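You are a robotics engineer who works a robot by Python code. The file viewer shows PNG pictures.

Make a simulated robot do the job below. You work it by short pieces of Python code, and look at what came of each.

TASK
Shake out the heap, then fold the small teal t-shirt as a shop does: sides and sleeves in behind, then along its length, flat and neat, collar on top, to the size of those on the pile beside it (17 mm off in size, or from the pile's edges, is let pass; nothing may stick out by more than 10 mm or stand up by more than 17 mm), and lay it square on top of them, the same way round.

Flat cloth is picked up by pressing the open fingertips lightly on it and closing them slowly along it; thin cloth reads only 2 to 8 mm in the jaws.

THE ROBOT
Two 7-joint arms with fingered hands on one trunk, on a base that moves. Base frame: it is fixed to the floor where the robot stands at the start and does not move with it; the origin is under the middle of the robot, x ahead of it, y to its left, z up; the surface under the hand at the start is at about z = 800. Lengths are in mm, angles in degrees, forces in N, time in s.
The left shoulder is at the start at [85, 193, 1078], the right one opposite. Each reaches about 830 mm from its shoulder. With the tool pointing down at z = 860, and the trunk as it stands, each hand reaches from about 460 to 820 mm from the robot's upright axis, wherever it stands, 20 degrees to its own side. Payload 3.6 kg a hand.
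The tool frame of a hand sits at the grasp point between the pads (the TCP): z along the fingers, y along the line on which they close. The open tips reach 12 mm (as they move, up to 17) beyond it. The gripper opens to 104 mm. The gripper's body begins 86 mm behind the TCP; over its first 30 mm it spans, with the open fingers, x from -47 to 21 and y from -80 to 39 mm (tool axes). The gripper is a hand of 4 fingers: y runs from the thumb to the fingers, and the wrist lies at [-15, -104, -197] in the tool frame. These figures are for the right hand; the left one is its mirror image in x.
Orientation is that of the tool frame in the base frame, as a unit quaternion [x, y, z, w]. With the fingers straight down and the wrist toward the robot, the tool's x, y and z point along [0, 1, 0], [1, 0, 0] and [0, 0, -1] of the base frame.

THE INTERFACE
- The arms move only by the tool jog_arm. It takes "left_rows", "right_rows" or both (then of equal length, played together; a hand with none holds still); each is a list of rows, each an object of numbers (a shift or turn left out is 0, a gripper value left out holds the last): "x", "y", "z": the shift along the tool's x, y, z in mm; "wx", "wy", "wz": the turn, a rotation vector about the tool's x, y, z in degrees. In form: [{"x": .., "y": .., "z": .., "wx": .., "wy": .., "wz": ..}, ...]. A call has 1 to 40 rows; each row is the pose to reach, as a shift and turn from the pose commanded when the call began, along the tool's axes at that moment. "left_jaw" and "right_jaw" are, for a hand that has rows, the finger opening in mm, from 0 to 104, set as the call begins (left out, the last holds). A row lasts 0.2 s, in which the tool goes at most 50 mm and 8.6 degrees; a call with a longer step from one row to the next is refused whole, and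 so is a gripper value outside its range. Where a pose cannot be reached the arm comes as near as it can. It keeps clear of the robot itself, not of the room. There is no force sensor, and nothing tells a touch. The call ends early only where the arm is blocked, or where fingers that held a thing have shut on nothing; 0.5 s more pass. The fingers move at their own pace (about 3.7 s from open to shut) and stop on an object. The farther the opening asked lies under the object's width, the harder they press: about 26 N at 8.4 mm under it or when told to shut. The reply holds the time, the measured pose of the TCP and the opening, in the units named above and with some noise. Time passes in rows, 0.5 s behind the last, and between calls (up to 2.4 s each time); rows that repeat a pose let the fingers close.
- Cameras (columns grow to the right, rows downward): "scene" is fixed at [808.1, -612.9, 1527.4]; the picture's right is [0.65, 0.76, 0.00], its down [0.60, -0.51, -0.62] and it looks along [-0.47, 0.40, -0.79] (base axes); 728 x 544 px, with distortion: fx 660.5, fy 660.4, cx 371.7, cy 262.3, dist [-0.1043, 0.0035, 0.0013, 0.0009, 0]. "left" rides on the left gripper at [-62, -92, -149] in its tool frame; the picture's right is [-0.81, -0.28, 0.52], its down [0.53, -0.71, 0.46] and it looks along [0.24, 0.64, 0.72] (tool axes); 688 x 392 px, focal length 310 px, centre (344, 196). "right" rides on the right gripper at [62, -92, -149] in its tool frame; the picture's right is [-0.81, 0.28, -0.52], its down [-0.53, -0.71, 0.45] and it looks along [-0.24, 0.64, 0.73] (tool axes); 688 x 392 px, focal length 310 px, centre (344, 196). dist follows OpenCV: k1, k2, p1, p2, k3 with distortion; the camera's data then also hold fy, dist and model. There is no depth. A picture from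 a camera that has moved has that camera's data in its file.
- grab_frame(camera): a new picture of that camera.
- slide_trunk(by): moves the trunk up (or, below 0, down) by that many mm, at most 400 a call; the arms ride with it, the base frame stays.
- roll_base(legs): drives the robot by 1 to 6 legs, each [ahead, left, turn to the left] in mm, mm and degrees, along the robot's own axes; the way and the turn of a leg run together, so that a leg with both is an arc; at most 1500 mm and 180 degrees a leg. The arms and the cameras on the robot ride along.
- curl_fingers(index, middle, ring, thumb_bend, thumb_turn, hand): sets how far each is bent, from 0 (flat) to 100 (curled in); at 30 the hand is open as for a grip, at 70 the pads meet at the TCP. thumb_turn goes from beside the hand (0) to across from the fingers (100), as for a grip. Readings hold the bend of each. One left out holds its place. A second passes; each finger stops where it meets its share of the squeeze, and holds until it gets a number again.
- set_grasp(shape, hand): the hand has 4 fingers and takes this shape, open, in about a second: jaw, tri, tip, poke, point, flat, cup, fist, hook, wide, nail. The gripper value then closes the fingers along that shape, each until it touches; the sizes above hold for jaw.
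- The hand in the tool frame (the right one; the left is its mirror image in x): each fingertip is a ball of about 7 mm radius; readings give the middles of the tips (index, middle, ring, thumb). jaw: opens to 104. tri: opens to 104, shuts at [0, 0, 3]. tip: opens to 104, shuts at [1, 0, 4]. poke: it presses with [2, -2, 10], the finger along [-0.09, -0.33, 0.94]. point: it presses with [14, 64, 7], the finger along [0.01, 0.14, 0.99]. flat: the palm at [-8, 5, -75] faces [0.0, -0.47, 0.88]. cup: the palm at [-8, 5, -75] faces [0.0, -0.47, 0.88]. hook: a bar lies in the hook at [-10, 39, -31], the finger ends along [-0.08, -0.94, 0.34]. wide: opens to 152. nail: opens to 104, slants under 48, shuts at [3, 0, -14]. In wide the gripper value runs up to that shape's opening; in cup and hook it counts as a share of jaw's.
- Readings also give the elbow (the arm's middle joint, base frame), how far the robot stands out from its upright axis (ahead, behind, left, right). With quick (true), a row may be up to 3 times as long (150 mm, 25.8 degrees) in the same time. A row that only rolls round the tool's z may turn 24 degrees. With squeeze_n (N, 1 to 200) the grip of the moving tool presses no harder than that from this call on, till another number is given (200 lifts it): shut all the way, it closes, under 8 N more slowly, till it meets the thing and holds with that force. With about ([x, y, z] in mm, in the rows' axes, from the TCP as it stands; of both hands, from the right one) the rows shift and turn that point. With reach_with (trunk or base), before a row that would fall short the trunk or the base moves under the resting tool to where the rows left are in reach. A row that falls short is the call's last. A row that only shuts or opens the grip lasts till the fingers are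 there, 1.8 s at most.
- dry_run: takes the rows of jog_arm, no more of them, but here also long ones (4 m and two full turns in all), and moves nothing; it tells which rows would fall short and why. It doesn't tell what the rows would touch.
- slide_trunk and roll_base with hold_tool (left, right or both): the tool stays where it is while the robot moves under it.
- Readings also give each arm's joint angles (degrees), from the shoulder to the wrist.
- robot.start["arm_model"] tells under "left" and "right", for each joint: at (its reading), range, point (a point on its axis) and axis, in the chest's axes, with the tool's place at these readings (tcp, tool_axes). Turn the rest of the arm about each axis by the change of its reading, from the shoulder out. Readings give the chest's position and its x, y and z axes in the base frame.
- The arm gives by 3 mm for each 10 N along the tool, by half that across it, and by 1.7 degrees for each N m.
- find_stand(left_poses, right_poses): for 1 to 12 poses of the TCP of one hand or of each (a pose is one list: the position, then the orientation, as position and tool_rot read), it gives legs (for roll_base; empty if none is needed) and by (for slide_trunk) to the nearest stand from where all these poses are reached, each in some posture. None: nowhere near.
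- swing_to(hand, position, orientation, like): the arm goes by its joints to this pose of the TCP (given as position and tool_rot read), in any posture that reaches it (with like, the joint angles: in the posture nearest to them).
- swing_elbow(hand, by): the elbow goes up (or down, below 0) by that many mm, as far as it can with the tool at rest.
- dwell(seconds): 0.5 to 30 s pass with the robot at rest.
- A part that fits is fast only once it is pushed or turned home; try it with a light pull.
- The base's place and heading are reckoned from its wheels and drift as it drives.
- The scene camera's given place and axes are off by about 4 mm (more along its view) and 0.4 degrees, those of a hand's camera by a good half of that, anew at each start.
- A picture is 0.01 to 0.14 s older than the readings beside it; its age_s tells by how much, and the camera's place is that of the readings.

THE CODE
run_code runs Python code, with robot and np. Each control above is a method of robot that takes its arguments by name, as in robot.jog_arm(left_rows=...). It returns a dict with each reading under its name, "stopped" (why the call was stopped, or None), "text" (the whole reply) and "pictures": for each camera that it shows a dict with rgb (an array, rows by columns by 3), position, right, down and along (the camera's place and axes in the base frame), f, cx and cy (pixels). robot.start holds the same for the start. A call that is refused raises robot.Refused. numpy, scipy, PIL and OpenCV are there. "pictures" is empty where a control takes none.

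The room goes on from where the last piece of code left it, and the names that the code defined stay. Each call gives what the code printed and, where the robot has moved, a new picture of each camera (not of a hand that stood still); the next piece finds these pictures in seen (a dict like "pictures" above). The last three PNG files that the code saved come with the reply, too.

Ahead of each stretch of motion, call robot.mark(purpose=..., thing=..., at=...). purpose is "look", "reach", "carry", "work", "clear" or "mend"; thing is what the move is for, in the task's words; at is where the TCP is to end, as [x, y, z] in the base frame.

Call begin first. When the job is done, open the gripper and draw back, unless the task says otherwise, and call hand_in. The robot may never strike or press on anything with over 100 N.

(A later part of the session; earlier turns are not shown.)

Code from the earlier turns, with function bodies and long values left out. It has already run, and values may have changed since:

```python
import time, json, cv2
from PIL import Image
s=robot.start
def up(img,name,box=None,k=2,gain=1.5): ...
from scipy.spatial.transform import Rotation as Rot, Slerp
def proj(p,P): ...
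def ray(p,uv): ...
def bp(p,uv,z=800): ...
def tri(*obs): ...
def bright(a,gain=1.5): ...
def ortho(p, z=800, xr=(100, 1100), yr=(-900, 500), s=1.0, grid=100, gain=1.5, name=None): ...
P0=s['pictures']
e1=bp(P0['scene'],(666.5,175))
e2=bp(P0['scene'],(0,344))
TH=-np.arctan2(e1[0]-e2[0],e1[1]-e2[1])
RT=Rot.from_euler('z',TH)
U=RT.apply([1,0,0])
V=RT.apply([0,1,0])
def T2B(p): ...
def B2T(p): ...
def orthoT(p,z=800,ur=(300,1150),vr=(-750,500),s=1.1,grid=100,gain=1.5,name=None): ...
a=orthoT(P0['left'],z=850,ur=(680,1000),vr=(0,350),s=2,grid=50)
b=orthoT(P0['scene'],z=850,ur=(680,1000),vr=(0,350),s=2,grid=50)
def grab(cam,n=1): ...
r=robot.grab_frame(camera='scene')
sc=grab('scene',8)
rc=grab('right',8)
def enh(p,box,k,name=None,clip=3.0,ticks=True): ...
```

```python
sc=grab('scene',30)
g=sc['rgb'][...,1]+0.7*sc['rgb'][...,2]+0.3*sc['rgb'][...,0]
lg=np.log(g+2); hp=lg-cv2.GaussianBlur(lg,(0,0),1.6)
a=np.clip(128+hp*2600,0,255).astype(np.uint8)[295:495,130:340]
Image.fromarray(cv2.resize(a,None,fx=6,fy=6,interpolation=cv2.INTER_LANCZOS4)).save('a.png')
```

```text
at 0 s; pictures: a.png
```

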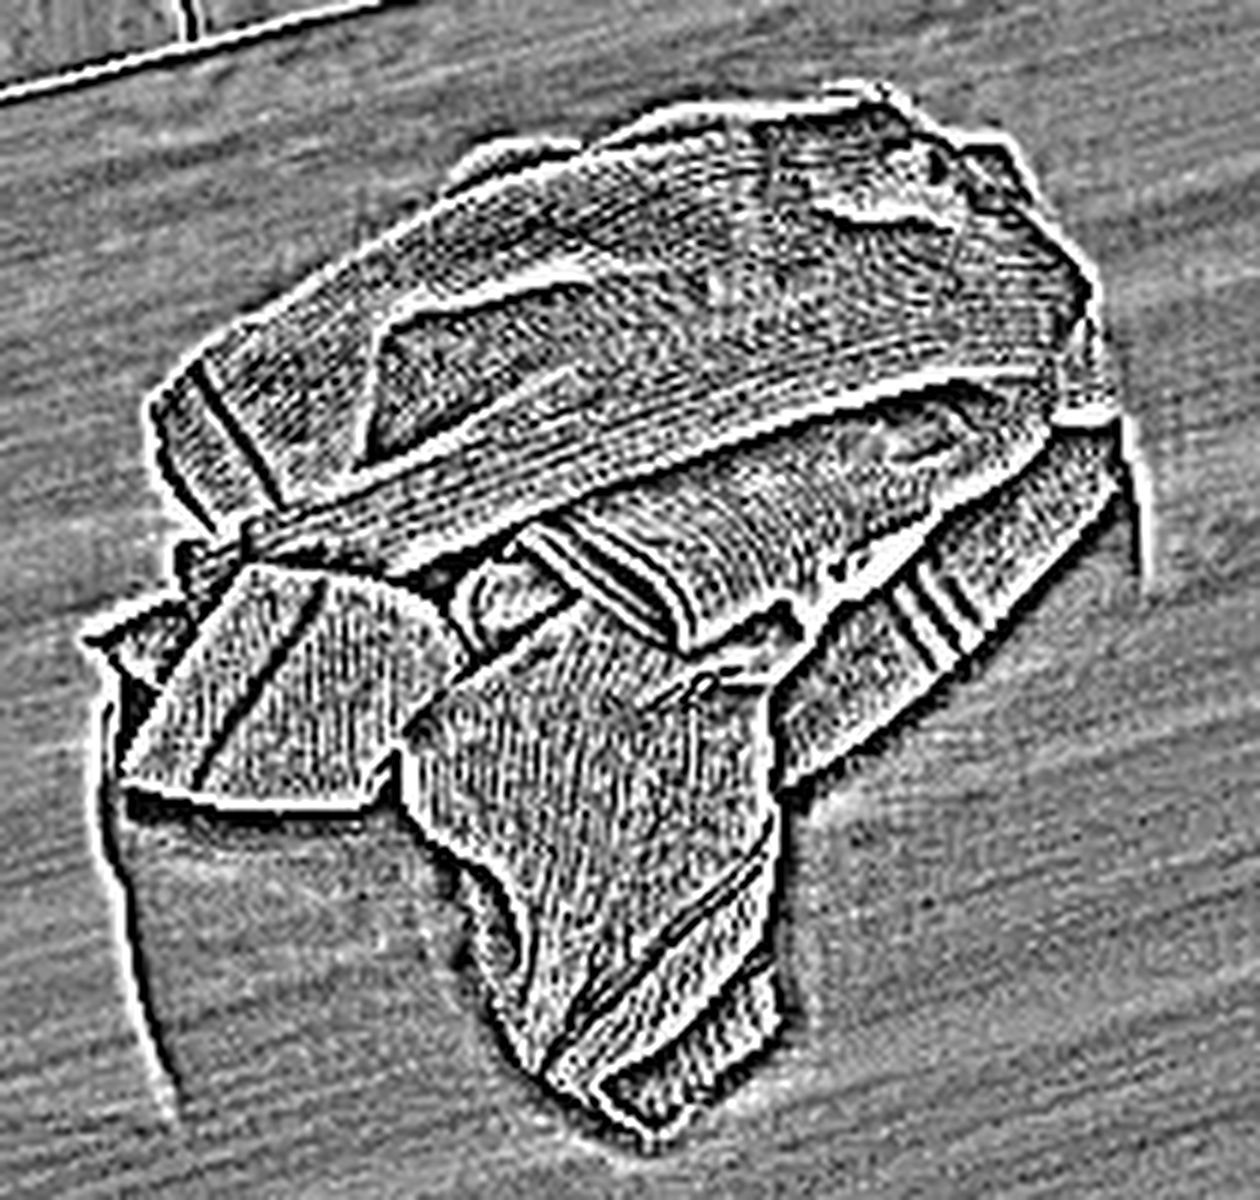

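```python
from scipy.optimize import least_squares
AM=s['arm_model']
def fk(h,q,full=False):
    m=AM[h]; R=np.eye(3); t=np.zeros(3); pts=[]
    for i in range(7):
        a=np.array(m['axis'][i]); p=np.array(m['point'][i])
        pts.append(R@p+t)
        Ri=Rot.from_rotvec(a/np.linalg.norm(a)*np.radians(q[i]-m['at'][i])).as_matrix()
        t=t+R@(p-Ri@p); R=R@Ri
    P=R@np.array(m['tcp'])+t; Rt=R@np.array(m['tool_axes']).T
    return (P,Rt,np.array(pts)) if full else (P,Rt)
ST=dict(s)
def upd(r):
    for k,v in r.items():
        if k not in('pictures','text'): ST[k]=v
    return r
def chest(): return np.array(ST['chest position']),np.array(ST['chest axes']).T
def pose(h): return np.array(ST[h+'_position'],float),Rot.from_quat(ST[h+'_tool_rot'])
R0=Rot.from_matrix(np.array([[0,1,0],[1,0,0],[0,0,-1]]).T)
def ori(yaw=0,pitch=0,roll=0):
    # in table axes: yaw about z (0: thumb->fingers along +u); pitch>0: fingers point forward along that line; roll about that line
    return RT*Rot.from_euler('z',yaw,degrees=True)*Rot.from_euler('y',-pitch,degrees=True)*Rot.from_euler('x',roll,degrees=True)*R0
def chest_at(u,v,yawT,dz=0):
    Rb=RT*Rot.from_euler('z',yawT,degrees=True)
    return T2B([u,v,0])+Rb.apply([70.7,-4.8,1089.6+dz]),Rb.as_matrix()@np.array(s['chest axes']).T
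def ik(h,P,R,ch,q0,w=0.02):
    c,A=ch; Pc=A.T@(P-c); Rc=A.T@R.as_matrix(); rg=np.array(AM[h]['range'])
    q0=np.clip(q0,rg[:,0]+2.1,rg[:,1]-2.1)
    def f(q):
        p,r=fk(h,q); return np.r_[p-Pc,Rot.from_matrix(r@Rc.T).as_rotvec()*300,w*(q-q0)]
    o=least_squares(f,q0,bounds=(rg[:,0]+2,rg[:,1]-2),max_nfev=60)
    e=f(o.x); pts=fk(h,o.x,True)[2]@A.T+c
    return o.x,np.linalg.norm(e[:3]),np.degrees(np.linalg.norm(e[3:6])/300),B2T(pts)
for h in('left','right'):
    c,A=chest(); p,r,pts=fk(h,ST[h+'_joint angles'],True); print(h,(A@p+c).round(),(pts@A.T+c).round())
ch=chest_at(60,-120,0)
for h,P in(('left',[560,-190,830]),('right',[580,-380,830])):
    for yaw in(-90,-60,-30,0,30,60,90):
        q,e,er,pts=ik(h,T2B(P),ori(yaw),ch,np.array(ST[h+'_joint angles']))
        print(h,yaw,q.round(),round(e),round(er),'elbow',pts[3].round())
```

```text
left [ 478.  -81. 1090.] [[  85.  125. 1078.]
 [  85.  193. 1078.]
 [ 166.  209. 1123.]
 [ 356.  218. 1234.]
 [ 379.  128. 1261.]
 [ 374.  -66. 1287.]
 [ 407.  -66. 1243.]]
right [ 278. -409. 1037.] [[  85. -125. 1078.]
 [  85. -193. 1078.]
 [  48. -276. 1058.]
 [ -22. -483. 1030.]
 [  42. -483. 1102.]
 [ 174. -424. 1235.]
 [ 207. -424. 1191.]]
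left -90 [109.  24. -78.  93.  92. -62. -26.] 0 0 elbow [ 435.  167. 1006.]
left -60 [122.  27. -98. 106.  71. -48.  26.] 0 0 elbow [ 439.  183. 1067.]
left -30 [ 126.   22. -102.  112.   52.  -63.   72.] 0 0 elbow [ 447.  157. 1085.]
left 0 [ 128.   12. -104.  109.   53.  -83.  103.] 0 0 elbow [ 458.  107. 1094.]
left 30 [ 129.    2. -104.   99.   63.  -98.  127.] 0 0 elbow [ 460.   52. 1098.]
left 60 [ 128.   -6. -104.   83.   76. -108.  147.] 0 0 elbow [ 454.    6. 1093.]
left 90 [ 127.  -13. -105.   64.   90. -113.  164.] 0 0 elbow [ 445.  -29. 1086.]
right -90 [ -56.  138.   81.  102.   69. -113.  147.] 0 0 elbow [ 397. -507. 1073.]
right -60 [ -64.  129.   90.  115.   52. -107.  120.] 0 0 elbow [ 363. -543. 1049.]
right -30 [-64. 118.  89. 123.  46. -87.  94.] 0 0 elbow [ 319. -578. 1054.]
right 0 [-64. 109.  89. 122.  51. -63.  61.] 0 0 elbow [ 276. -602. 1060.]
right 30 [-64. 106.  89. 114.  76. -47.  14.] 0 0 elbow [ 261. -609. 1063.]
right 60 [-64. 110.  91. 101. 108. -52. -37.] 0 0 elbow [ 281. -600. 1060.]
right 90 [-64. 119.  92.  85. 122. -71. -73.] 0 0 elbow [ 322. -576. 1055.]
at 0 s; pictures: none, as the robot has not moved
```

```python
rng=np.random.default_rng(0)
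def ik_all(h,P,R,ch,n=14):
    rg=np.array(AM[h]['range']); out=[]
    for i in range(n):
        q0=rg[:,0]+(rg[:,1]-rg[:,0])*rng.uniform(.1,.9,7)
        q,e,er,pts=ik(h,P,R,ch,q0,w=0.005)
        if e<1 and er<.5: out.append((q,pts))
    return out
t=time.time()
ch=chest_at(60,-20,0)
for h,P,yaw in(('right',[580,-380,820],0),('right',[480,-280,810],0),('left',[480,20,810],0),('left',[570,-200,820],-40),('right',[600,-300,1280],0),('left',[600,50,1280],0)):
    o=ik_all(h,T2B(P),ori(yaw),ch,20); o.sort(key=lambda a:a[1][3][2])
    print(h,P,yaw,len(o))
    for q,pts in o[::max(1,len(o)//4)]: print('   ',q.round(),'elbow',pts[3].round())
print(time.time()-t)
```

```text
right [580, -380, 820] 0 17
    [  58.   13.   25.  114. -162.  106.  162.] elbow [ 293. -300.  814.]
    [ 49.  62.  -8. 114.  52. -74.  25.] elbow [ 214. -490.  940.]
    [142. -18. 122. 114. 124.  65.  71.] elbow [ 441. -146. 1161.]
    [148. -14. 129. 114. 122.  59.  67.] elbow [ 436. -166. 1189.]
    [ -3. 143. -10. 114.  -2. -10. 144.] elbow [ 318. -408. 1259.]
right [480, -280, 810] 0 15
    [  37.   19.   12.  142.   23. -108.    8.] elbow [ 190. -324.  787.]
    [ 65.  82. -46. 142.  41. -69.  65.] elbow [ 199. -523. 1032.]
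    [ 82.  83. -64. 142.  40. -67.  68.] elbow [ 203. -524. 1046.]
    [-64.  96.  80. 142.  40. -64.  71.] elbow [ 209. -524. 1065.]
    [-13. 104.  25. 142.  38. -57.  81.] elbow [ 228. -518. 1118.]
left [480, 20, 810] 0 13
    [  40.  -11.  -27.  137.  -24. -111.   10.] elbow [206.  93. 780.]
    [  35.  -21.  -23.  137.  -31. -106.   -1.] elbow [182.  45. 792.]
    [  79.   29.  -63.  137.   22. -113.   74.] elbow [359. 298. 887.]
    [109.  35. -93. 137.  37. -99.  99.] elbow [ 411.  322. 1009.]
    [ 127.   32. -110.  137.   43.  -88.  111.] elbow [ 427.  310. 1084.]
left [570, -200, 820] -40 11
    [ 67. -21. -35.  92.   3. -93.   3.] elbow [324.  40. 853.]
    [ 80.  -8. -50.  92.  21. -89.  21.] elbow [379. 102. 878.]
    [ 83.  -5. -55.  92.  25. -87.  25.] elbow [392. 115. 890.]
    [ 94.   1. -68.  92.  36. -80.  37.] elbow [424. 145. 934.]
    [101.   3. -76.  92.  42. -75.  44.] elbow [439. 157. 965.]
    [ 126.    3. -103.   92.   58.  -55.   62.] elbow [ 460.  158. 1082.]
right [600, -300, 1280] 0 11
    [ 158.   39.  -62.   65.   76. -113.   23.] elbow [ 353. -392. 1237.]
    [ 158.   39.  -62.   65.   76. -113.   23.] elbow [ 353. -392. 1237.]
    [ 168.   41.  -81.   65.  -91.  105. -156.] elbow [ 326. -401. 1259.]
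    [ -3. 139.  82.  65. 100. -97.  23.] elbow [ 303. -401. 1279.]
    [  7. 141.  62.  65. 113. -89.  21.] elbow [ 277. -392. 1304.]
    [ 13. 145.  47.  65. 123. -83.  18.] elbow [ 259. -379. 1323.]
left [600, 50, 1280] 0 6
    [ 159.   17.  -63.   64.   76. -113.   44.] elbow [ 390.  232. 1265.]
    [ 159.   17.  -63.   64.   76. -113.   44.] elbow [ 390.  232. 1265.]
    [ 159.   17.  -63.   64.   76. -113.   44.] elbow [ 390.  232. 1265.]
    [ 159.   17.  -63.   64. -104.  113. -136.] elbow [ 390.  232. 1265.]
    [ 167.   19.  -78.   64.   89. -105.   45.] elbow [ 367.  243. 1289.]
    [ 168.   19.  -81.   64.  -89.  103. -134.] elbow [ 362.  244. 1293.]
5.236328363418579
at 0 s; pictures: none, as the robot has not moved
```

```python
def rd(r,keys=None):
    upd(r)
    print('t',r.get('time_s'),'stopped',r.get('stopped'))
    for h in('left','right'):
        p,R=pose(h); e=(RT.inv()*R*R0.inv()).as_euler('ZYX',degrees=True)
        print(h,'T',B2T(p).round(1),'ypr',(e*[1,-1,1]).round(1),'open',ST[h+'_opening'],'q',np.round(ST[h+'_joint angles']),'elb',B2T(ST[h+'_elbow']).round())
    b=ST['robot x, y, heading']; print('base T',B2T([b[0],b[1],0]).round(1)[:2],round(b[2]-np.degrees(TH),1),'chest',B2T(ST['chest position']).round(),ST['chest axes'][0])
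def leg_to(u,v,yawT):
    b=ST['robot x, y, heading']; d=T2B([u,v,0])-[b[0],b[1],0]; turn=yawT+np.degrees(TH)-b[2]
    d=Rot.from_euler('z',-(b[2]+turn/2),degrees=True).apply(d); a=np.radians(turn)/2
    k=1 if abs(a)<1e-4 else a/np.sin(a)
    return [float(d[0]*k),float(d[1]*k),float(turn)]
L=leg_to(50,-10,0); print(L)
robot.mark(purpose='reach',thing='teal t-shirt',at=T2B([330,-420,1037]).round().tolist())
r=robot.roll_base(legs=[L]); rd(r); print(r['text'])
```

```text
[50.30229147272598, -24.035822965656354, -22.491658707446483]
t 1.8 stopped None
left T [ 533.   -98.9 1090.4] ypr [-0.5 -0.   0. ] open 103.7 q [153.  10. -82.  97.  83. -97.  87.] elb [ 413.  202. 1234.]
right T [ 330.5 -424.9 1037.3] ypr [-0.3  0.  -0.2] open 103.7 q [-27.  63. 111. 133. 102. -98.  17.] elb [  29. -496. 1030.]
base T [ 55.8 -12.3] -0.4 chest [ 124.  -14. 1090.] [0.7656, -0.3226, -0.5566]
time_s: 1.8
left_position: [455.1, -294.5, 1090.4]
left_tool_rot: [0.833, 0.553, 0.0, 0.0]
left_opening: 103.7
left_shape: jaw
left_bend: [30.0, 30.0, 30.0, 30.0, 97.0]
left_fingertips: [[-5.5, 57.8, 3.5], [11.3, 59.0, 4.4], [28.2, 60.3, -0.2], [-0.1, -59.0, 1.7]]
left_joint angles: [153.0, 9.9, -82.5, 97.4, 83.1, -97.1, 86.6]
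left_elbow: [459.0, 29.0, 1234.0]
right_position: [143.7, -518.7, 1037.3]
right_tool_rot: [0.832, 0.554, -0.001, 0.001]
right_opening: 103.7
right_shape: jaw
right_bend: [30.0, 30.0, 30.0, 30.0, 97.0]
right_fingertips: [[6.4, 57.6, 2.8], [-11.1, 59.2, 3.5], [-28.0, 59.1, 0.5], [0.7, -58.6, 1.9]]
right_joint angles: [-26.9, 63.0, 111.0, 133.2, 102.3, -97.8, 17.4]
right_elbow: [-162.0, -470.0, 1030.0]
trunk travel left (down, up): [-308.0, 228.0]
robot x, y, heading: [46.9, -32.6, -22.8]
stands out: [550.0, 280.0, 270.0, 550.0]
chest position: [109.6, -60.4, 1089.6]
chest axes: [[0.7656, -0.3226, -0.5566], [0.3883, 0.9215, 0.0001], [0.5129, -0.2163, 0.8308]]
at 2 s; pictures: scene, right, left
```

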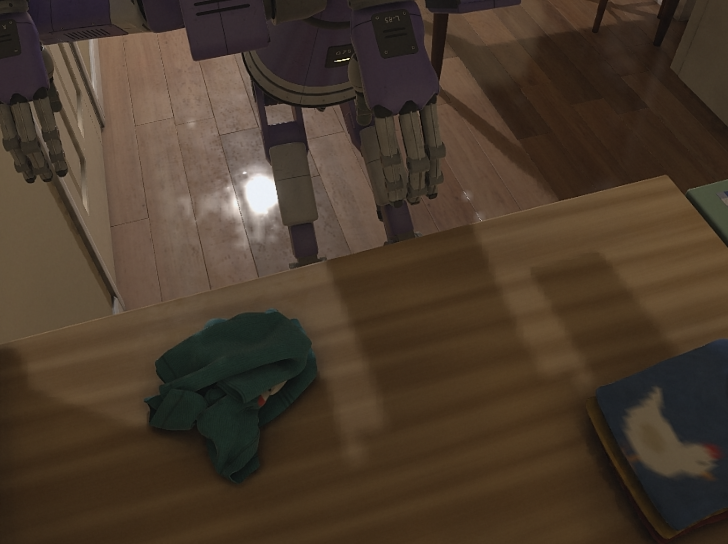

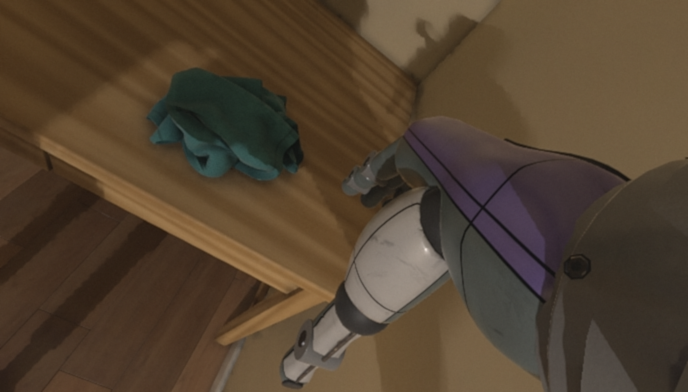

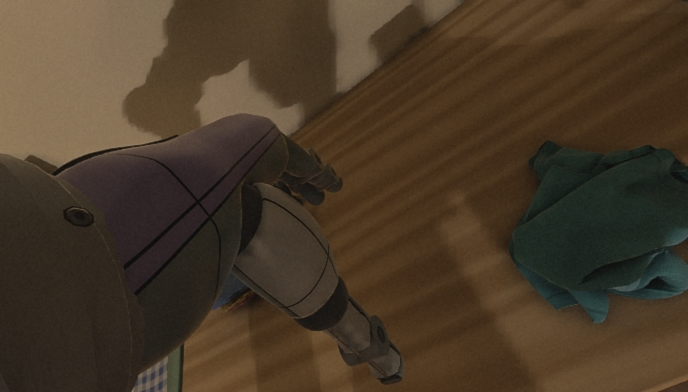

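```python
sc=grab('scene',12); rc=grab('right',12); lc=grab('left',12)
enh(lc,(490,125,688,335),5,'a.png'); enh(rc,(135,55,320,195),6,'b.png')
ims=[orthoT(p,z=810,ur=(420,740),vr=(-450,-130),s=1.5,grid=50,gain=2.3) for p in (sc,lc,rc)]
Image.fromarray(np.hstack(ims)).save('c.png')
print('corner',B2T(bp(rc,(416,83))),B2T(bp(rc,(335,298))))
```

```text
corner [1090.75468075 -578.38048959  800.        ] [ 413.10053613 -536.5420301   800.        ]
at 2 s; pictures: a.png, b.png, c.png
```

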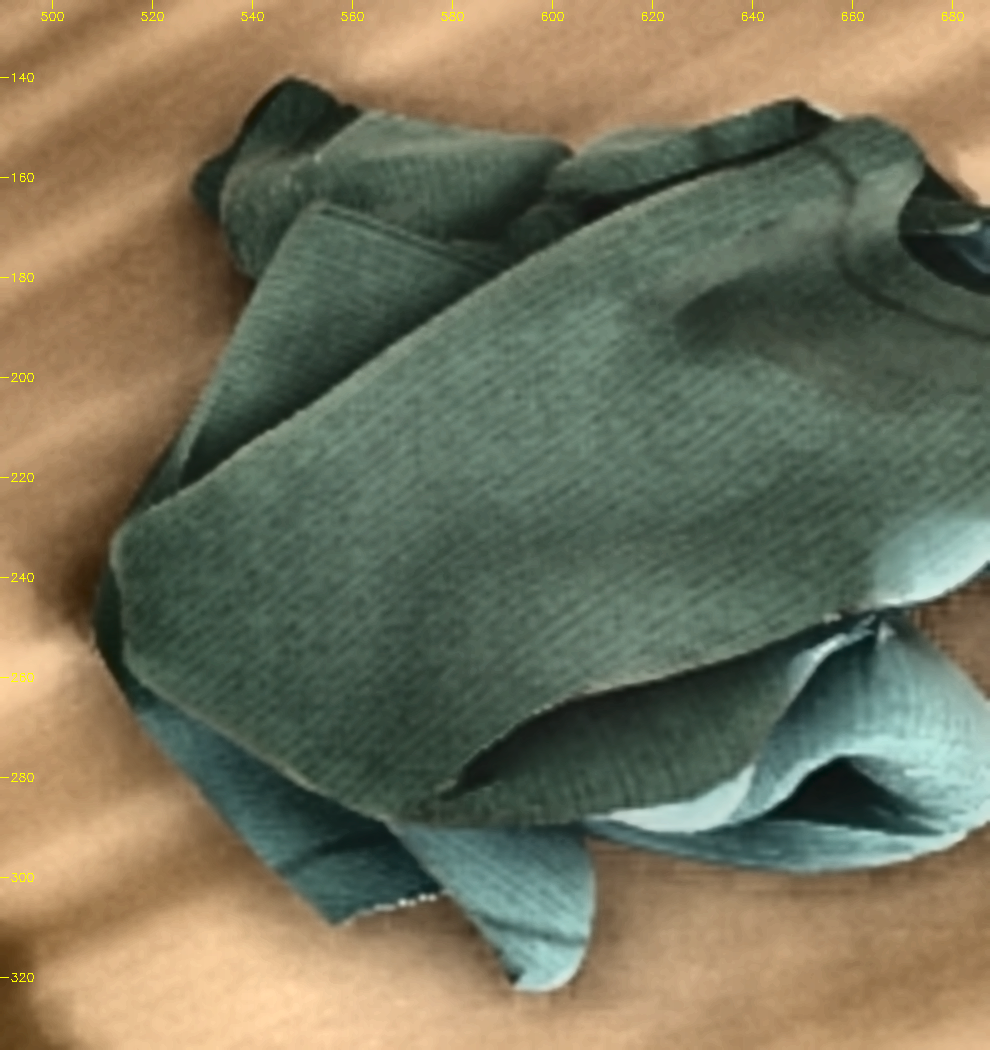

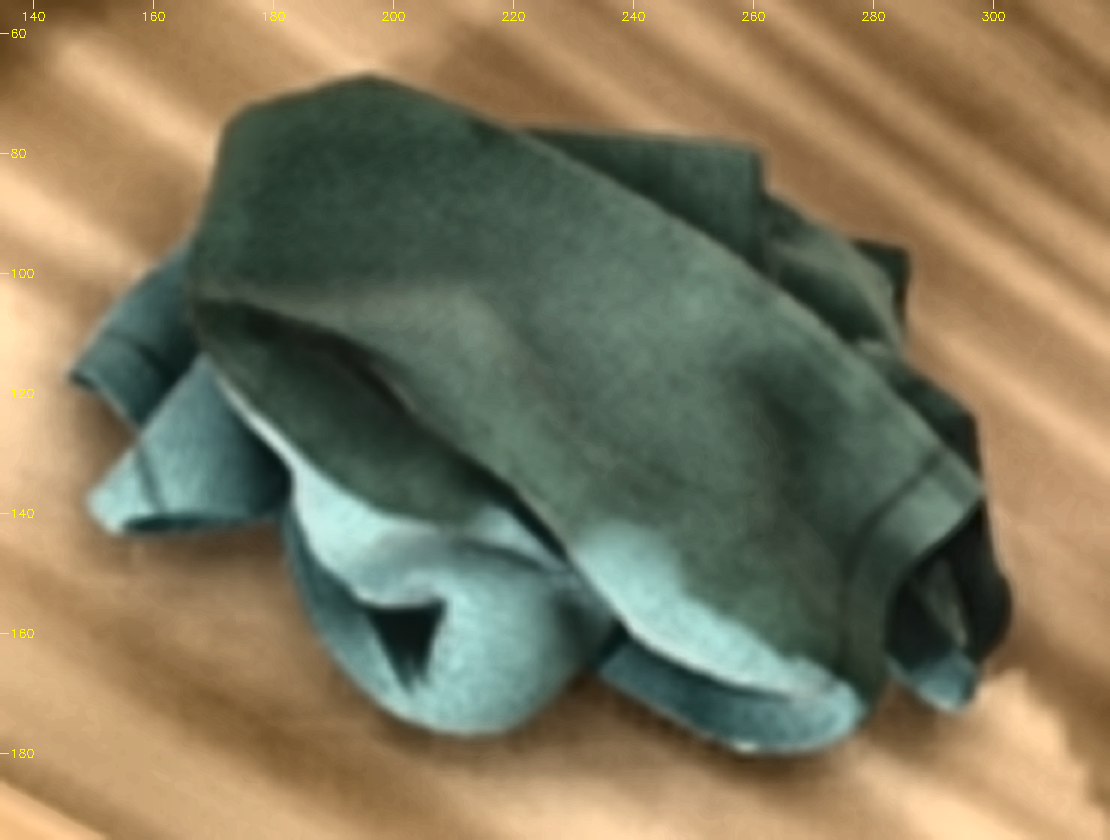

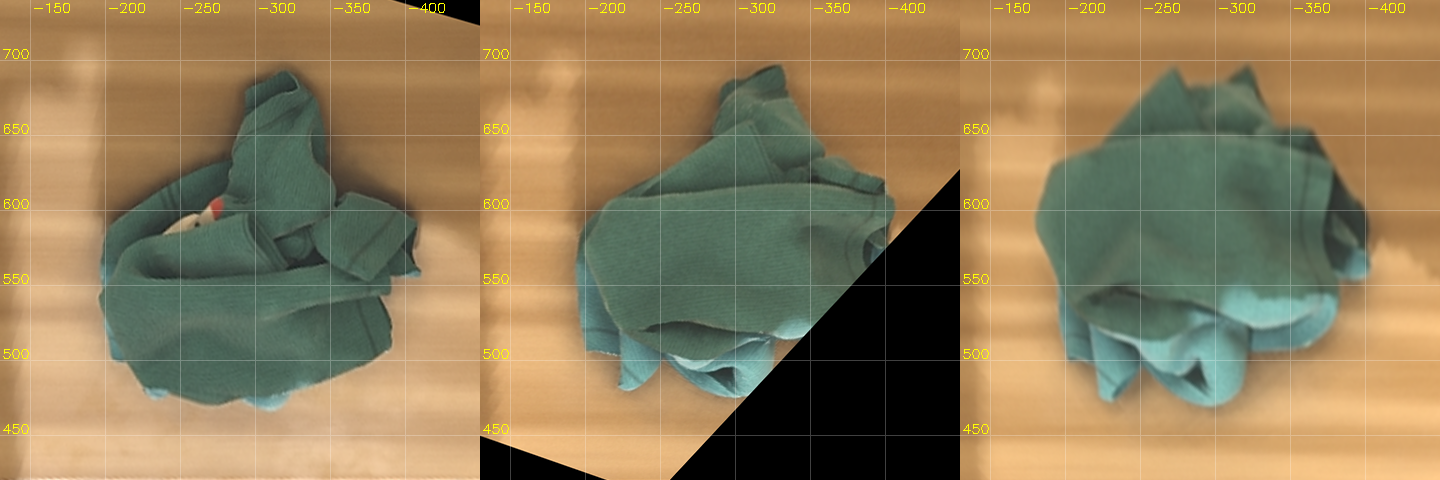

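```python
def hpimg(p,box,k,name=None,gain=2200,sg=1.6):
    g=p['rgb'][...,1]+0.7*p['rgb'][...,2]+0.3*p['rgb'][...,0]
    lg=np.log(g+2); hp=lg-cv2.GaussianBlur(lg,(0,0),sg)
    a=np.clip(128+hp*gain,0,255).astype(np.uint8)[box[1]:box[3],box[0]:box[2]]
    a=cv2.resize(a,None,fx=k,fy=k,interpolation=cv2.INTER_LANCZOS4)
    if name: Image.fromarray(a).save(name)
    return a
lc=grab('left',40); sc=grab('scene',30)
hpimg(lc,(490,125,688,335),5,'a.png',1800); enh(sc,(130,295,340,495),5,'b.png')
def tT(*o):
    X,e=tri(*o); return B2T(X).round(1),e
print('mid piece tip',tT((sc,(244,402)),(lc,(553,165)),(rc,(261,80))))
print('far tip',tT((sc,(237,482)),(lc,(547,140)),(rc,(285,96))))
print('left end A',tT((sc,(296,319)),(lc,(556,309)),(rc,(146,117))))
print('left end B',tT((lc,(593,321)),(rc,(149,138))))
print('sleeve tip',tT((sc,(149,422)),(lc,(649,145)),(rc,(297,124))))
print('sleeve low',tT((sc,(144,399)),(rc,(295,172))))
print('hem tip',tT((sc,(159,386)),(lc,(674,156)),(rc,(298,136))))
```

```text
mid piece tip (array([ 628. , -289.2,  867.2]), array([2. , 2.1, 3.4]))
far tip (array([ 692.6, -323.1,  815.5]), array([2.2, 4.2, 2.5]))
left end A (array([ 503.4, -202.5,  810.3]), array([3.3, 4. , 2.8]))
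left end B (array([ 482.1, -221.9,  803.3]), array([2.5, 2.5]))
sleeve tip (array([ 608.2, -380.6,  849.3]), array([18.6,  5.6, 16.2]))
sleeve low (array([ 558.3, -405.4,  812.1]), array([3.7, 3.7]))
hem tip (array([ 576.2, -376.7,  861.2]), array([3.5, 1.9, 2. ]))
at 2 s; pictures: a.png, b.png
```

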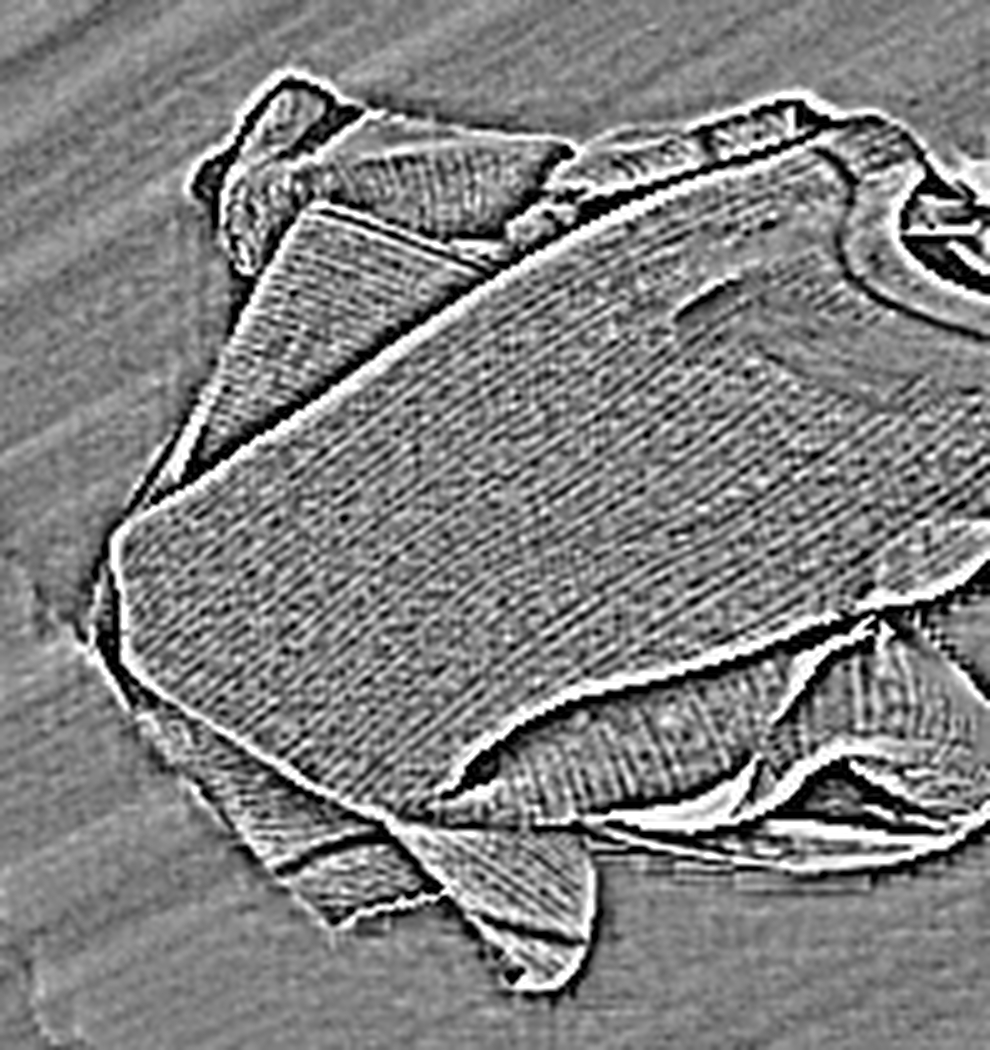

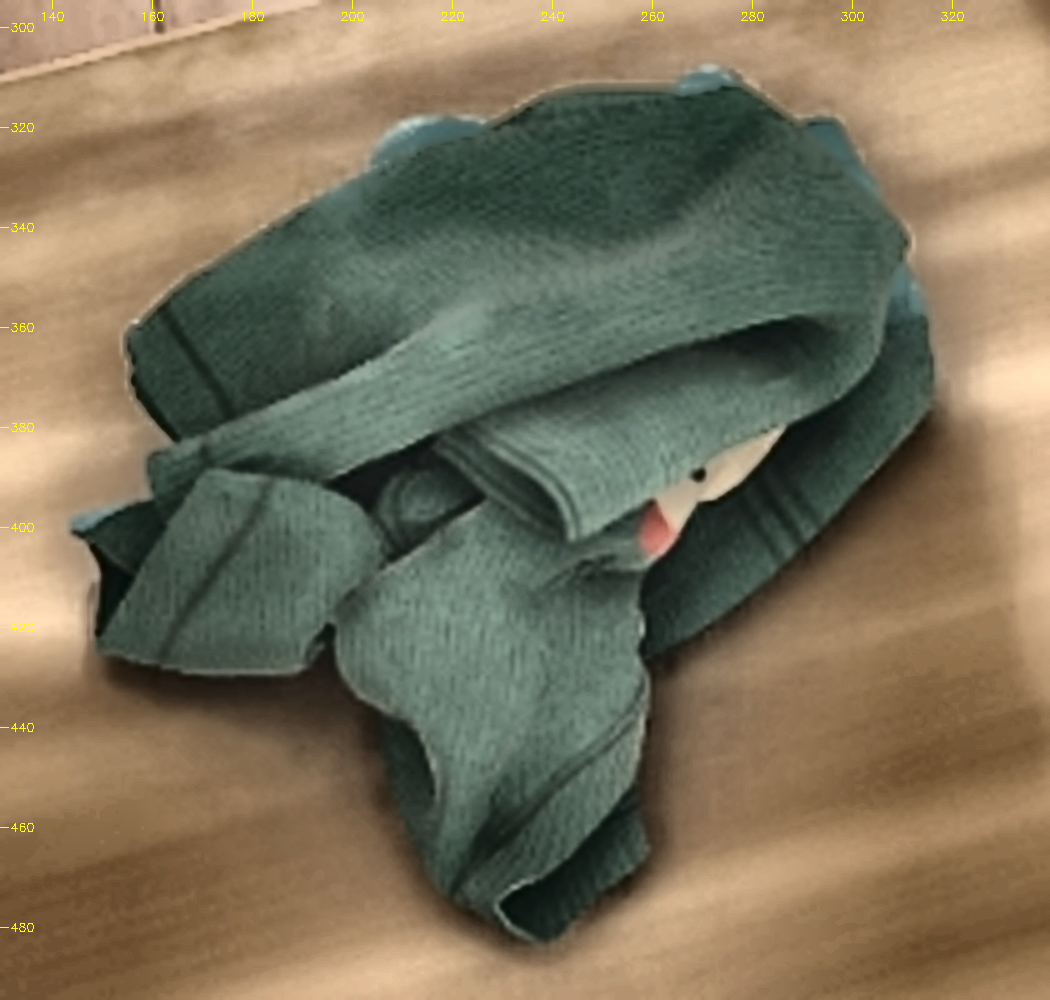

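```python
from scipy.interpolate import PchipInterpolator, CubicSpline
CMD={}
def sync(hs=('left','right')):
    for h in hs: CMD[h]=pose(h)
sync()
def W(u,v,z,yaw=0,pitch=0,roll=0): return (T2B([u,v,z]),ori(yaw,pitch,roll))
def plan(paths,step=40,ang=7.5,ease=True,nmin=1):
    # paths: {hand:[(P,R),...]} equal length; smooth joint path from the commanded pose
    K=len(next(iter(paths.values()))); full={h:[CMD[h]]+list(p) for h,p in paths.items()}
    seg=np.array([max(max(np.linalg.norm(f[i+1][0]-f[i][0])/step,np.degrees((f[i+1][1]*f[i][1].inv()).magnitude())/ang) for f in full.values())+1e-3 for i in range(K)])
    t=np.r_[0,np.cumsum(seg)]; fn={}
    for h,f in full.items():
        pp=PchipInterpolator(t,np.array([B2T(a[0]) for a in f])); sl=Slerp(t,Rot.concatenate([a[1] for a in f])); fn[h]=(pp,sl)
    tt=np.linspace(0,t[-1],400); d=np.zeros(399)
    for pp,sl in fn.values():
        R=sl(tt); d=np.maximum(d,np.maximum(np.linalg.norm(np.diff(pp(tt),axis=0),axis=1)/step,np.degrees((R[1:]*R[:-1].inv()).magnitude())/ang))
    S=np.r_[0,np.cumsum(d+1e-9)]
    N=max(nmin,int(np.ceil(S[-1]+(1.1 if ease and S[-1]>1 else 0))))
    w=np.ones(N)
    if ease and N>=3: w[0]=.55; w[-1]=.4
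    ss=np.cumsum(w)/w.sum()*S[-1]; tk=np.clip(np.interp(ss,S,tt),0,t[-1])
    return {h:[(T2B(pp(x)),sl(x)) for x in tk] for h,(pp,sl) in fn.items()}
def torows(h,ps):
    P,R=CMD[h]; out=[]
    for p,r in ps:
        d=R.inv().apply(p-P); w=np.degrees((R.inv()*r).as_rotvec())
        out.append(dict(zip(('x','y','z','wx','wy','wz'),[round(float(a),2) for a in np.r_[d,w]])))
    return out
def dry(pl):
    r=robot.dry_run(**{h+'_rows':torows(h,p) for h,p in pl.items()}); print('dry',len(next(iter(pl.values()))),'rows:',r['text'][:900]); return r
TIPS=[]
def play(pl,jaw={},show=True,**kw):
    a={h+'_rows':torows(h,p) for h,p in pl.items()}
    for h,j in jaw.items(): a[h+'_jaw']=j
    r=robot.jog_arm(**a,**kw); upd(r)
    for h,p in pl.items(): CMD[h]=p[-1]
    for h in pl: TIPS.append((h,ST[h+'_opening'],ST[h+'_fingertips']))
    if show: rd(r)
    ex=[l for l in r['text'].split('\n') if l.split(':')[0] not in ST or l.split(':')[0] not in s]
    if ex: print('NOTE',ex)
    for h in pl:
        e=np.linalg.norm(pose(h)[0]-CMD[h][0])
        if e>3: print('  off',h,B2T(pose(h)[0]-CMD[h][0]).round(1))
    if r['stopped']: sync(list(pl))
    return r
def mark(purpose,at,thing='teal t-shirt'): robot.mark(purpose=purpose,thing=thing,at=[float(x) for x in np.round(at)])
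pl=plan({'left':[W(505,-165,980,-20),W(495,-185,900,-35)],'right':[W(480,-405,1000,20),W(585,-395,925,40)]})
r=dry(pl); print({k:v for k,v in r.items() if k not in('text','pictures')})
```

```text
dry 9 rows: every row is in reach
left fingertips at the last pose, as now bent (base frame): [[414.0, -412.0, 897.0], [428.0, -403.0, 896.0], [443.0, -395.0, 900.0], [356.0, -310.0, 898.0]]
right fingertips at the last pose, as now bent (base frame): [[444.0, -565.0, 922.0], [450.0, -581.0, 921.0], [455.0, -597.0, 925.0], [334.0, -606.0, 923.0]]
{'stopped': None, 'every row is in reach': '', 'left fingertips at the last pose, as now bent (base frame)': [[414.0, -412.0, 897.0], [428.0, -403.0, 896.0], [443.0, -395.0, 900.0], [356.0, -310.0, 898.0]], 'right fingertips at the last pose, as now bent (base frame)': [[444.0, -565.0, 922.0], [450.0, -581.0, 921.0], [455.0, -597.0, 925.0], [334.0, -606.0, 923.0]]}
at 2 s; pictures: scene
```

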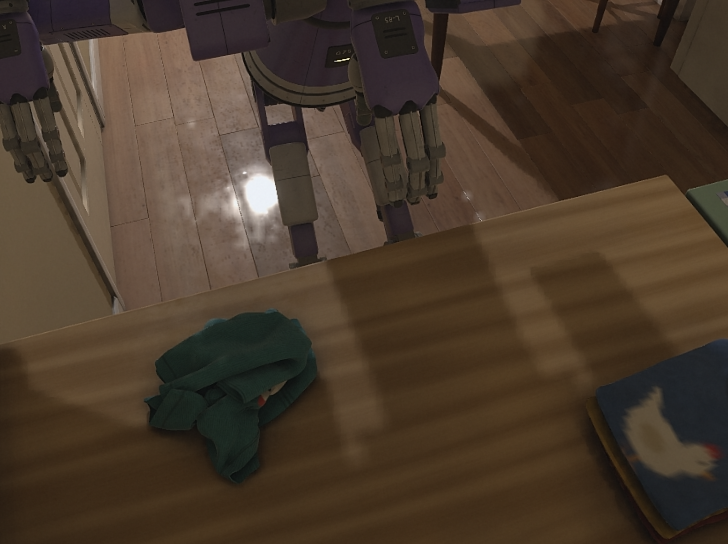

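```python
mark('reach',pl['right'][-1][0],'sleeves of the teal t-shirt')
r=play(pl,jaw={'left':48,'right':48}); print(ST['left_fingertips'],ST['right_fingertips'],ST['left_bend'])
sc=grab('scene',8); rc=grab('right',8); lc=grab('left',8)
up(lc['rgb'],'a.png',gain=2); up(rc['rgb'],'b.png',gain=2); up(sc['rgb'],'c.png',(0,150,420,520),3,gain=2)
```

```text
t 4.1 stopped None
left T [ 494.8 -185.4  900.1] ypr [-35.1  -0.1   0.1] open 47.7 q [134.   5. -95. 108.  62. -71.  76.] elb [ 452.  172. 1129.]
right T [ 584.6 -395.1  924.2] ypr [40.   0.2  0.1] open 47.7 q [-41. 102.  80.  91. 112. -62. -32.] elb [ 227. -507. 1096.]
base T [ 55.9 -12.3] -0.4 chest [ 125.  -14. 1089.] [0.765, -0.3227, -0.5573]
NOTE ["left joints allow a turn about the tool's z of: [140.0, -80.0]", "right joints allow a turn about the tool's z of: [200.0, -100.0]"]
[[-6.6, 31.3, 4.5], [10.4, 30.9, 4.1], [26.8, 31.8, 0.1], [0.1, -31.2, 3.1]] [[6.0, 30.1, 3.5], [-10.8, 30.6, 4.0], [-27.6, 31.5, -0.7], [-0.6, -31.7, 3.1]] [52.0, 52.0, 51.0, 51.0, 100.0]
at 4 s; pictures: scene, right, left, a.png, b.png, c.png
```

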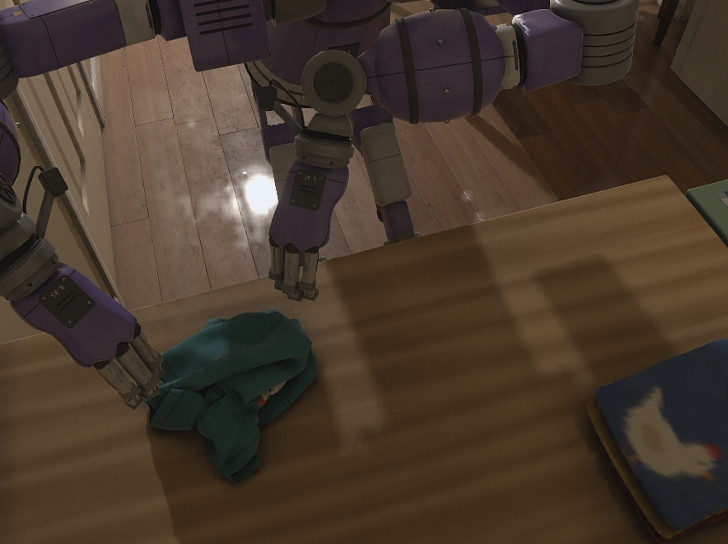

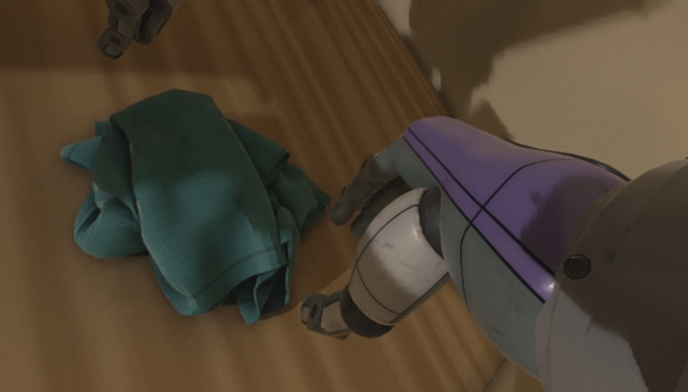

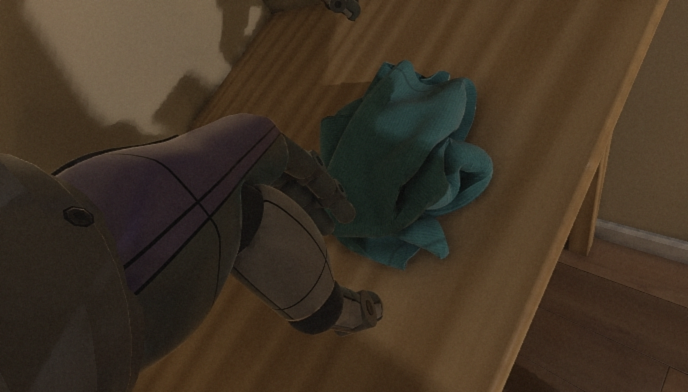

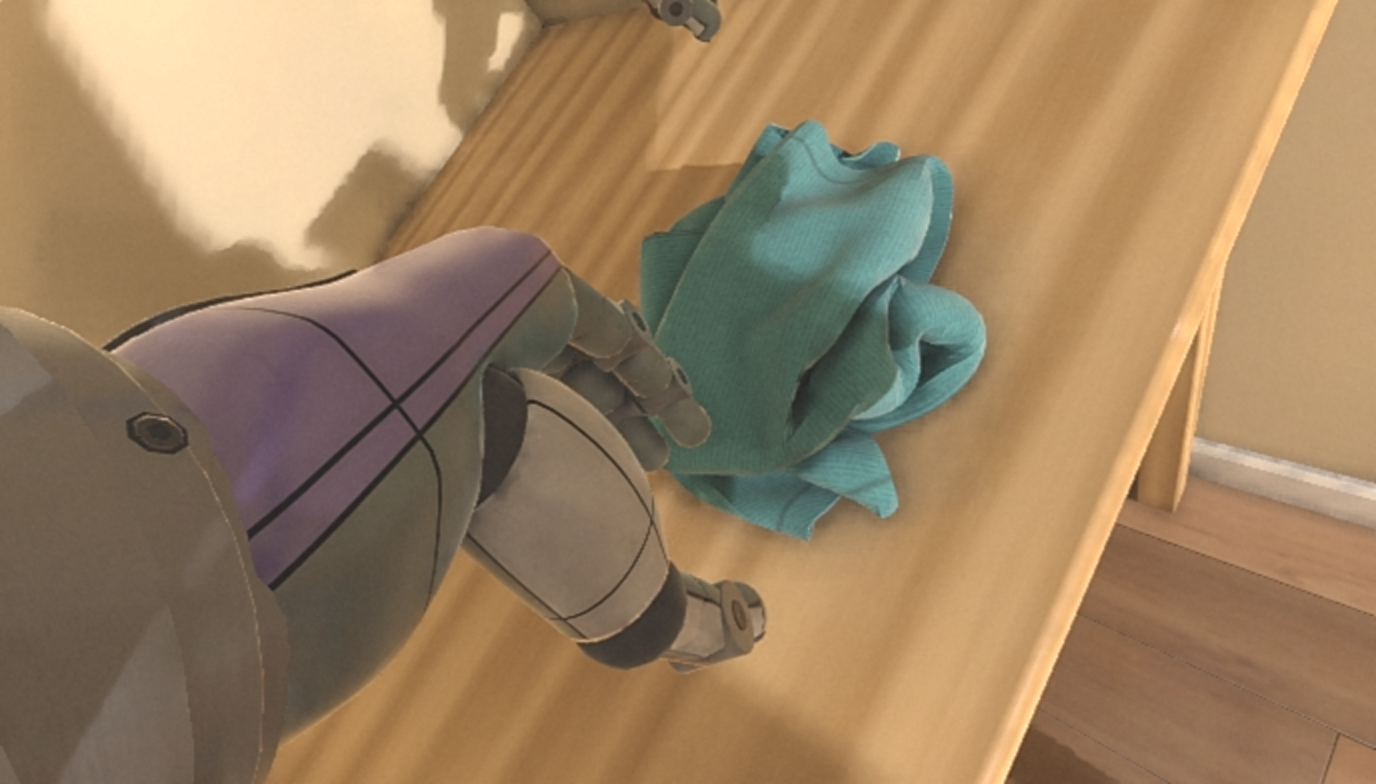

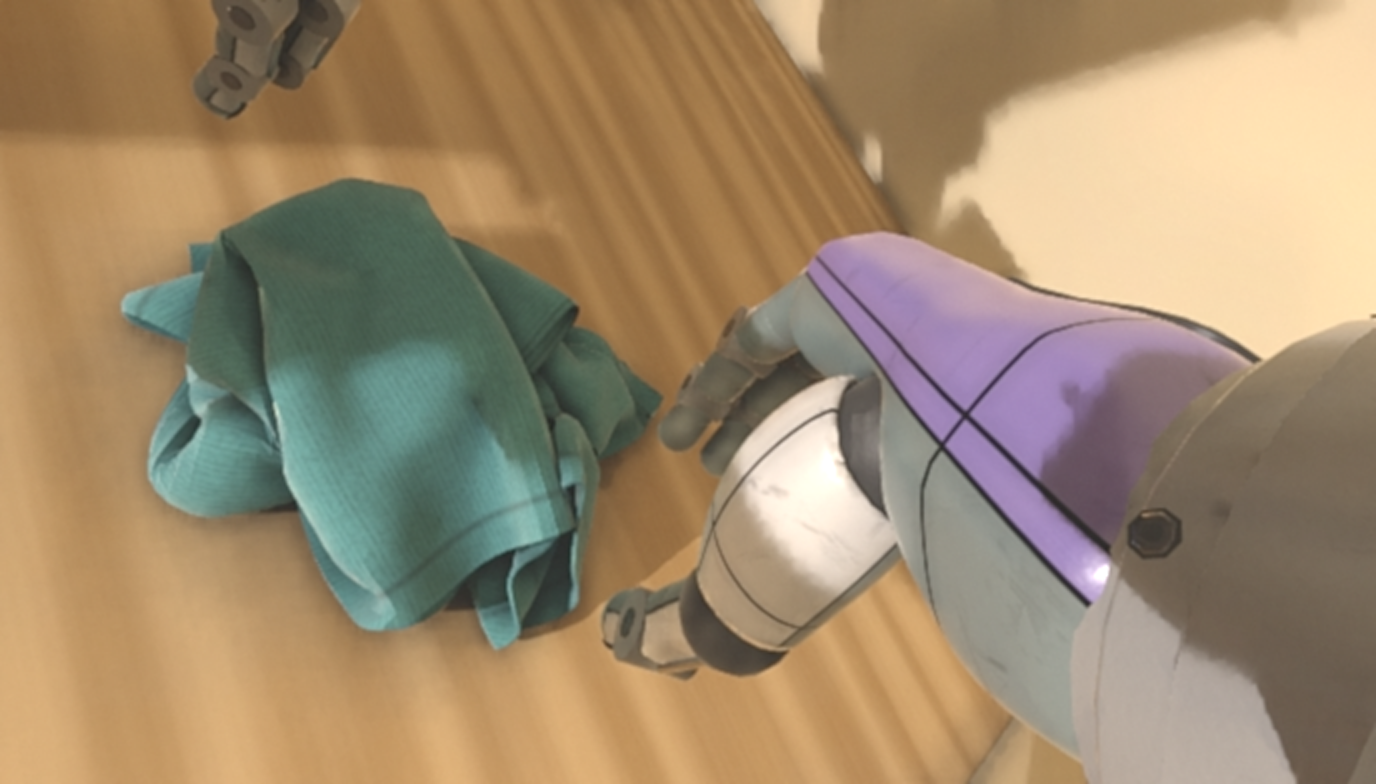

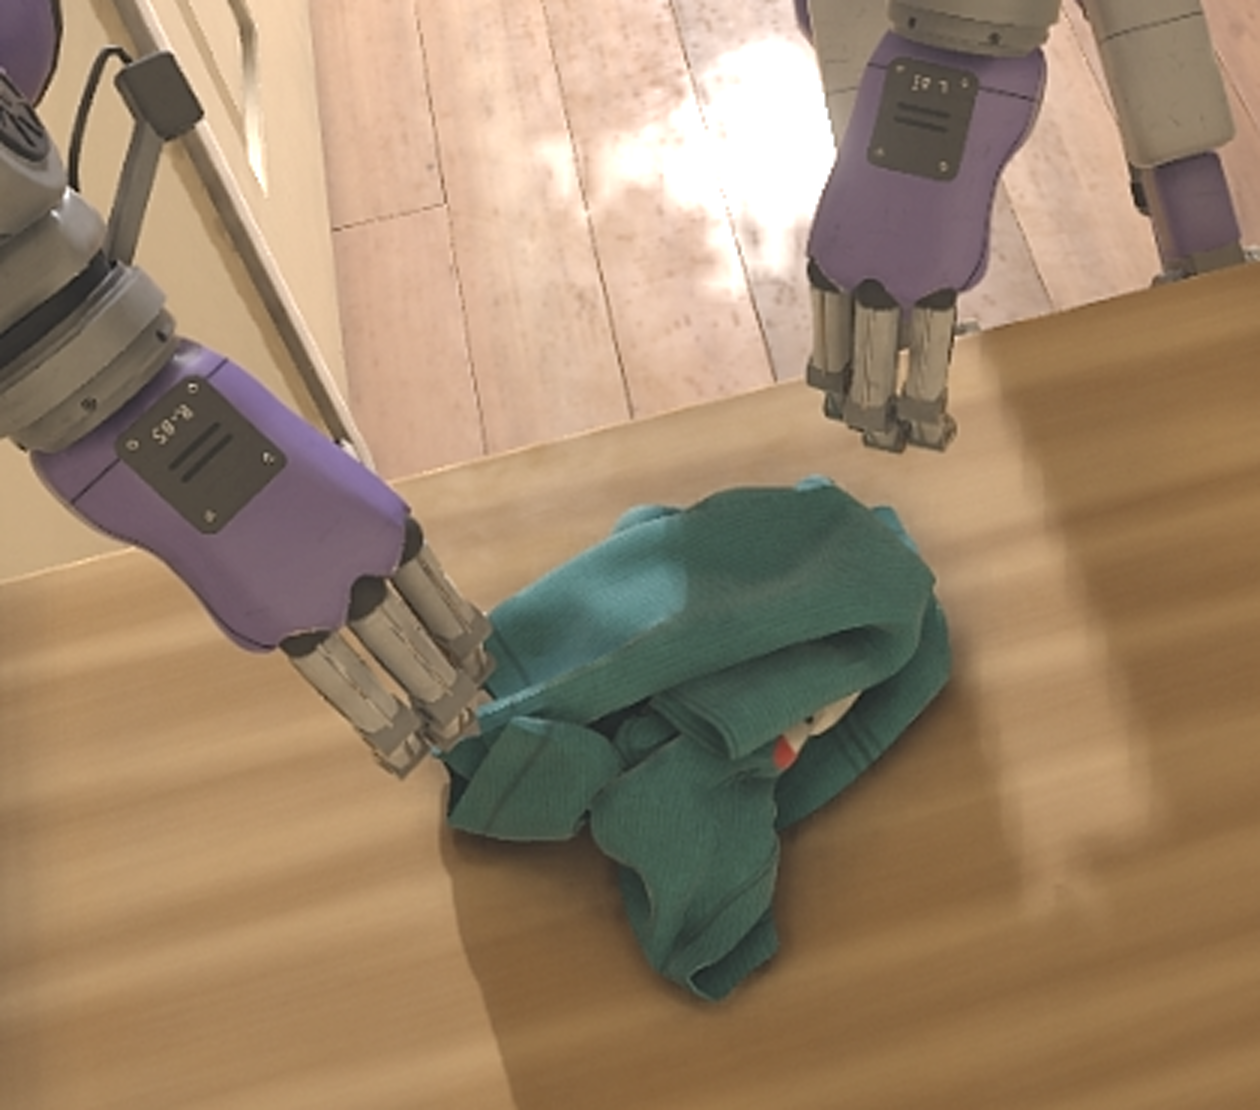

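```python
a=enh(rc,(220,170,340,335),6); b=enh(sc,(135,365,215,440),8); 
b=np.vstack([b,np.zeros((a.shape[0]-b.shape[0],b.shape[1],3),np.uint8)])
Image.fromarray(np.hstack([a,b])).save('a.png')
enh(lc,(320,180,470,290),7,'b.png')
print('top corner',tT((sc,(170,390)),(rc,(291,243))))
print('low far corner',tT((sc,(149,422)),(rc,(288,304))))
print('near corner',tT((sc,(144,399)),(rc,(250,324))))
print('hem tip',tT((sc,(159,386)),(rc,(287,264)),(lc,(405,61))))
print('A',tT((sc,(296,319)),(lc,(404,269)),(rc,(96,122))))
print('B',tT((lc,(446,258)),(rc,(61,152))))
print('overhang',tT((lc,(393,233)),(rc,(110,117))))
```

```text
top corner (array([ 589.8, -367.2,  869.7]), array([0.2, 0.2]))
low far corner (array([ 593. , -405.5,  817.2]), array([0.4, 0.4]))
near corner (array([ 559.2, -407.1,  814.4]), array([1.6, 1.6]))
hem tip (array([ 579.9, -378.4,  861.9]), array([3.4, 3.7, 4.2]))
A (array([ 503.3, -203.6,  810.2]), array([2.3, 2.6, 1.7]))
B (array([ 478.8, -225.2,  802.4]), array([0.3, 0.3]))
overhang (array([ 511.7, -220.3,  836.6]), array([0.5, 0.5]))
at 4 s; pictures: a.png, b.png
```

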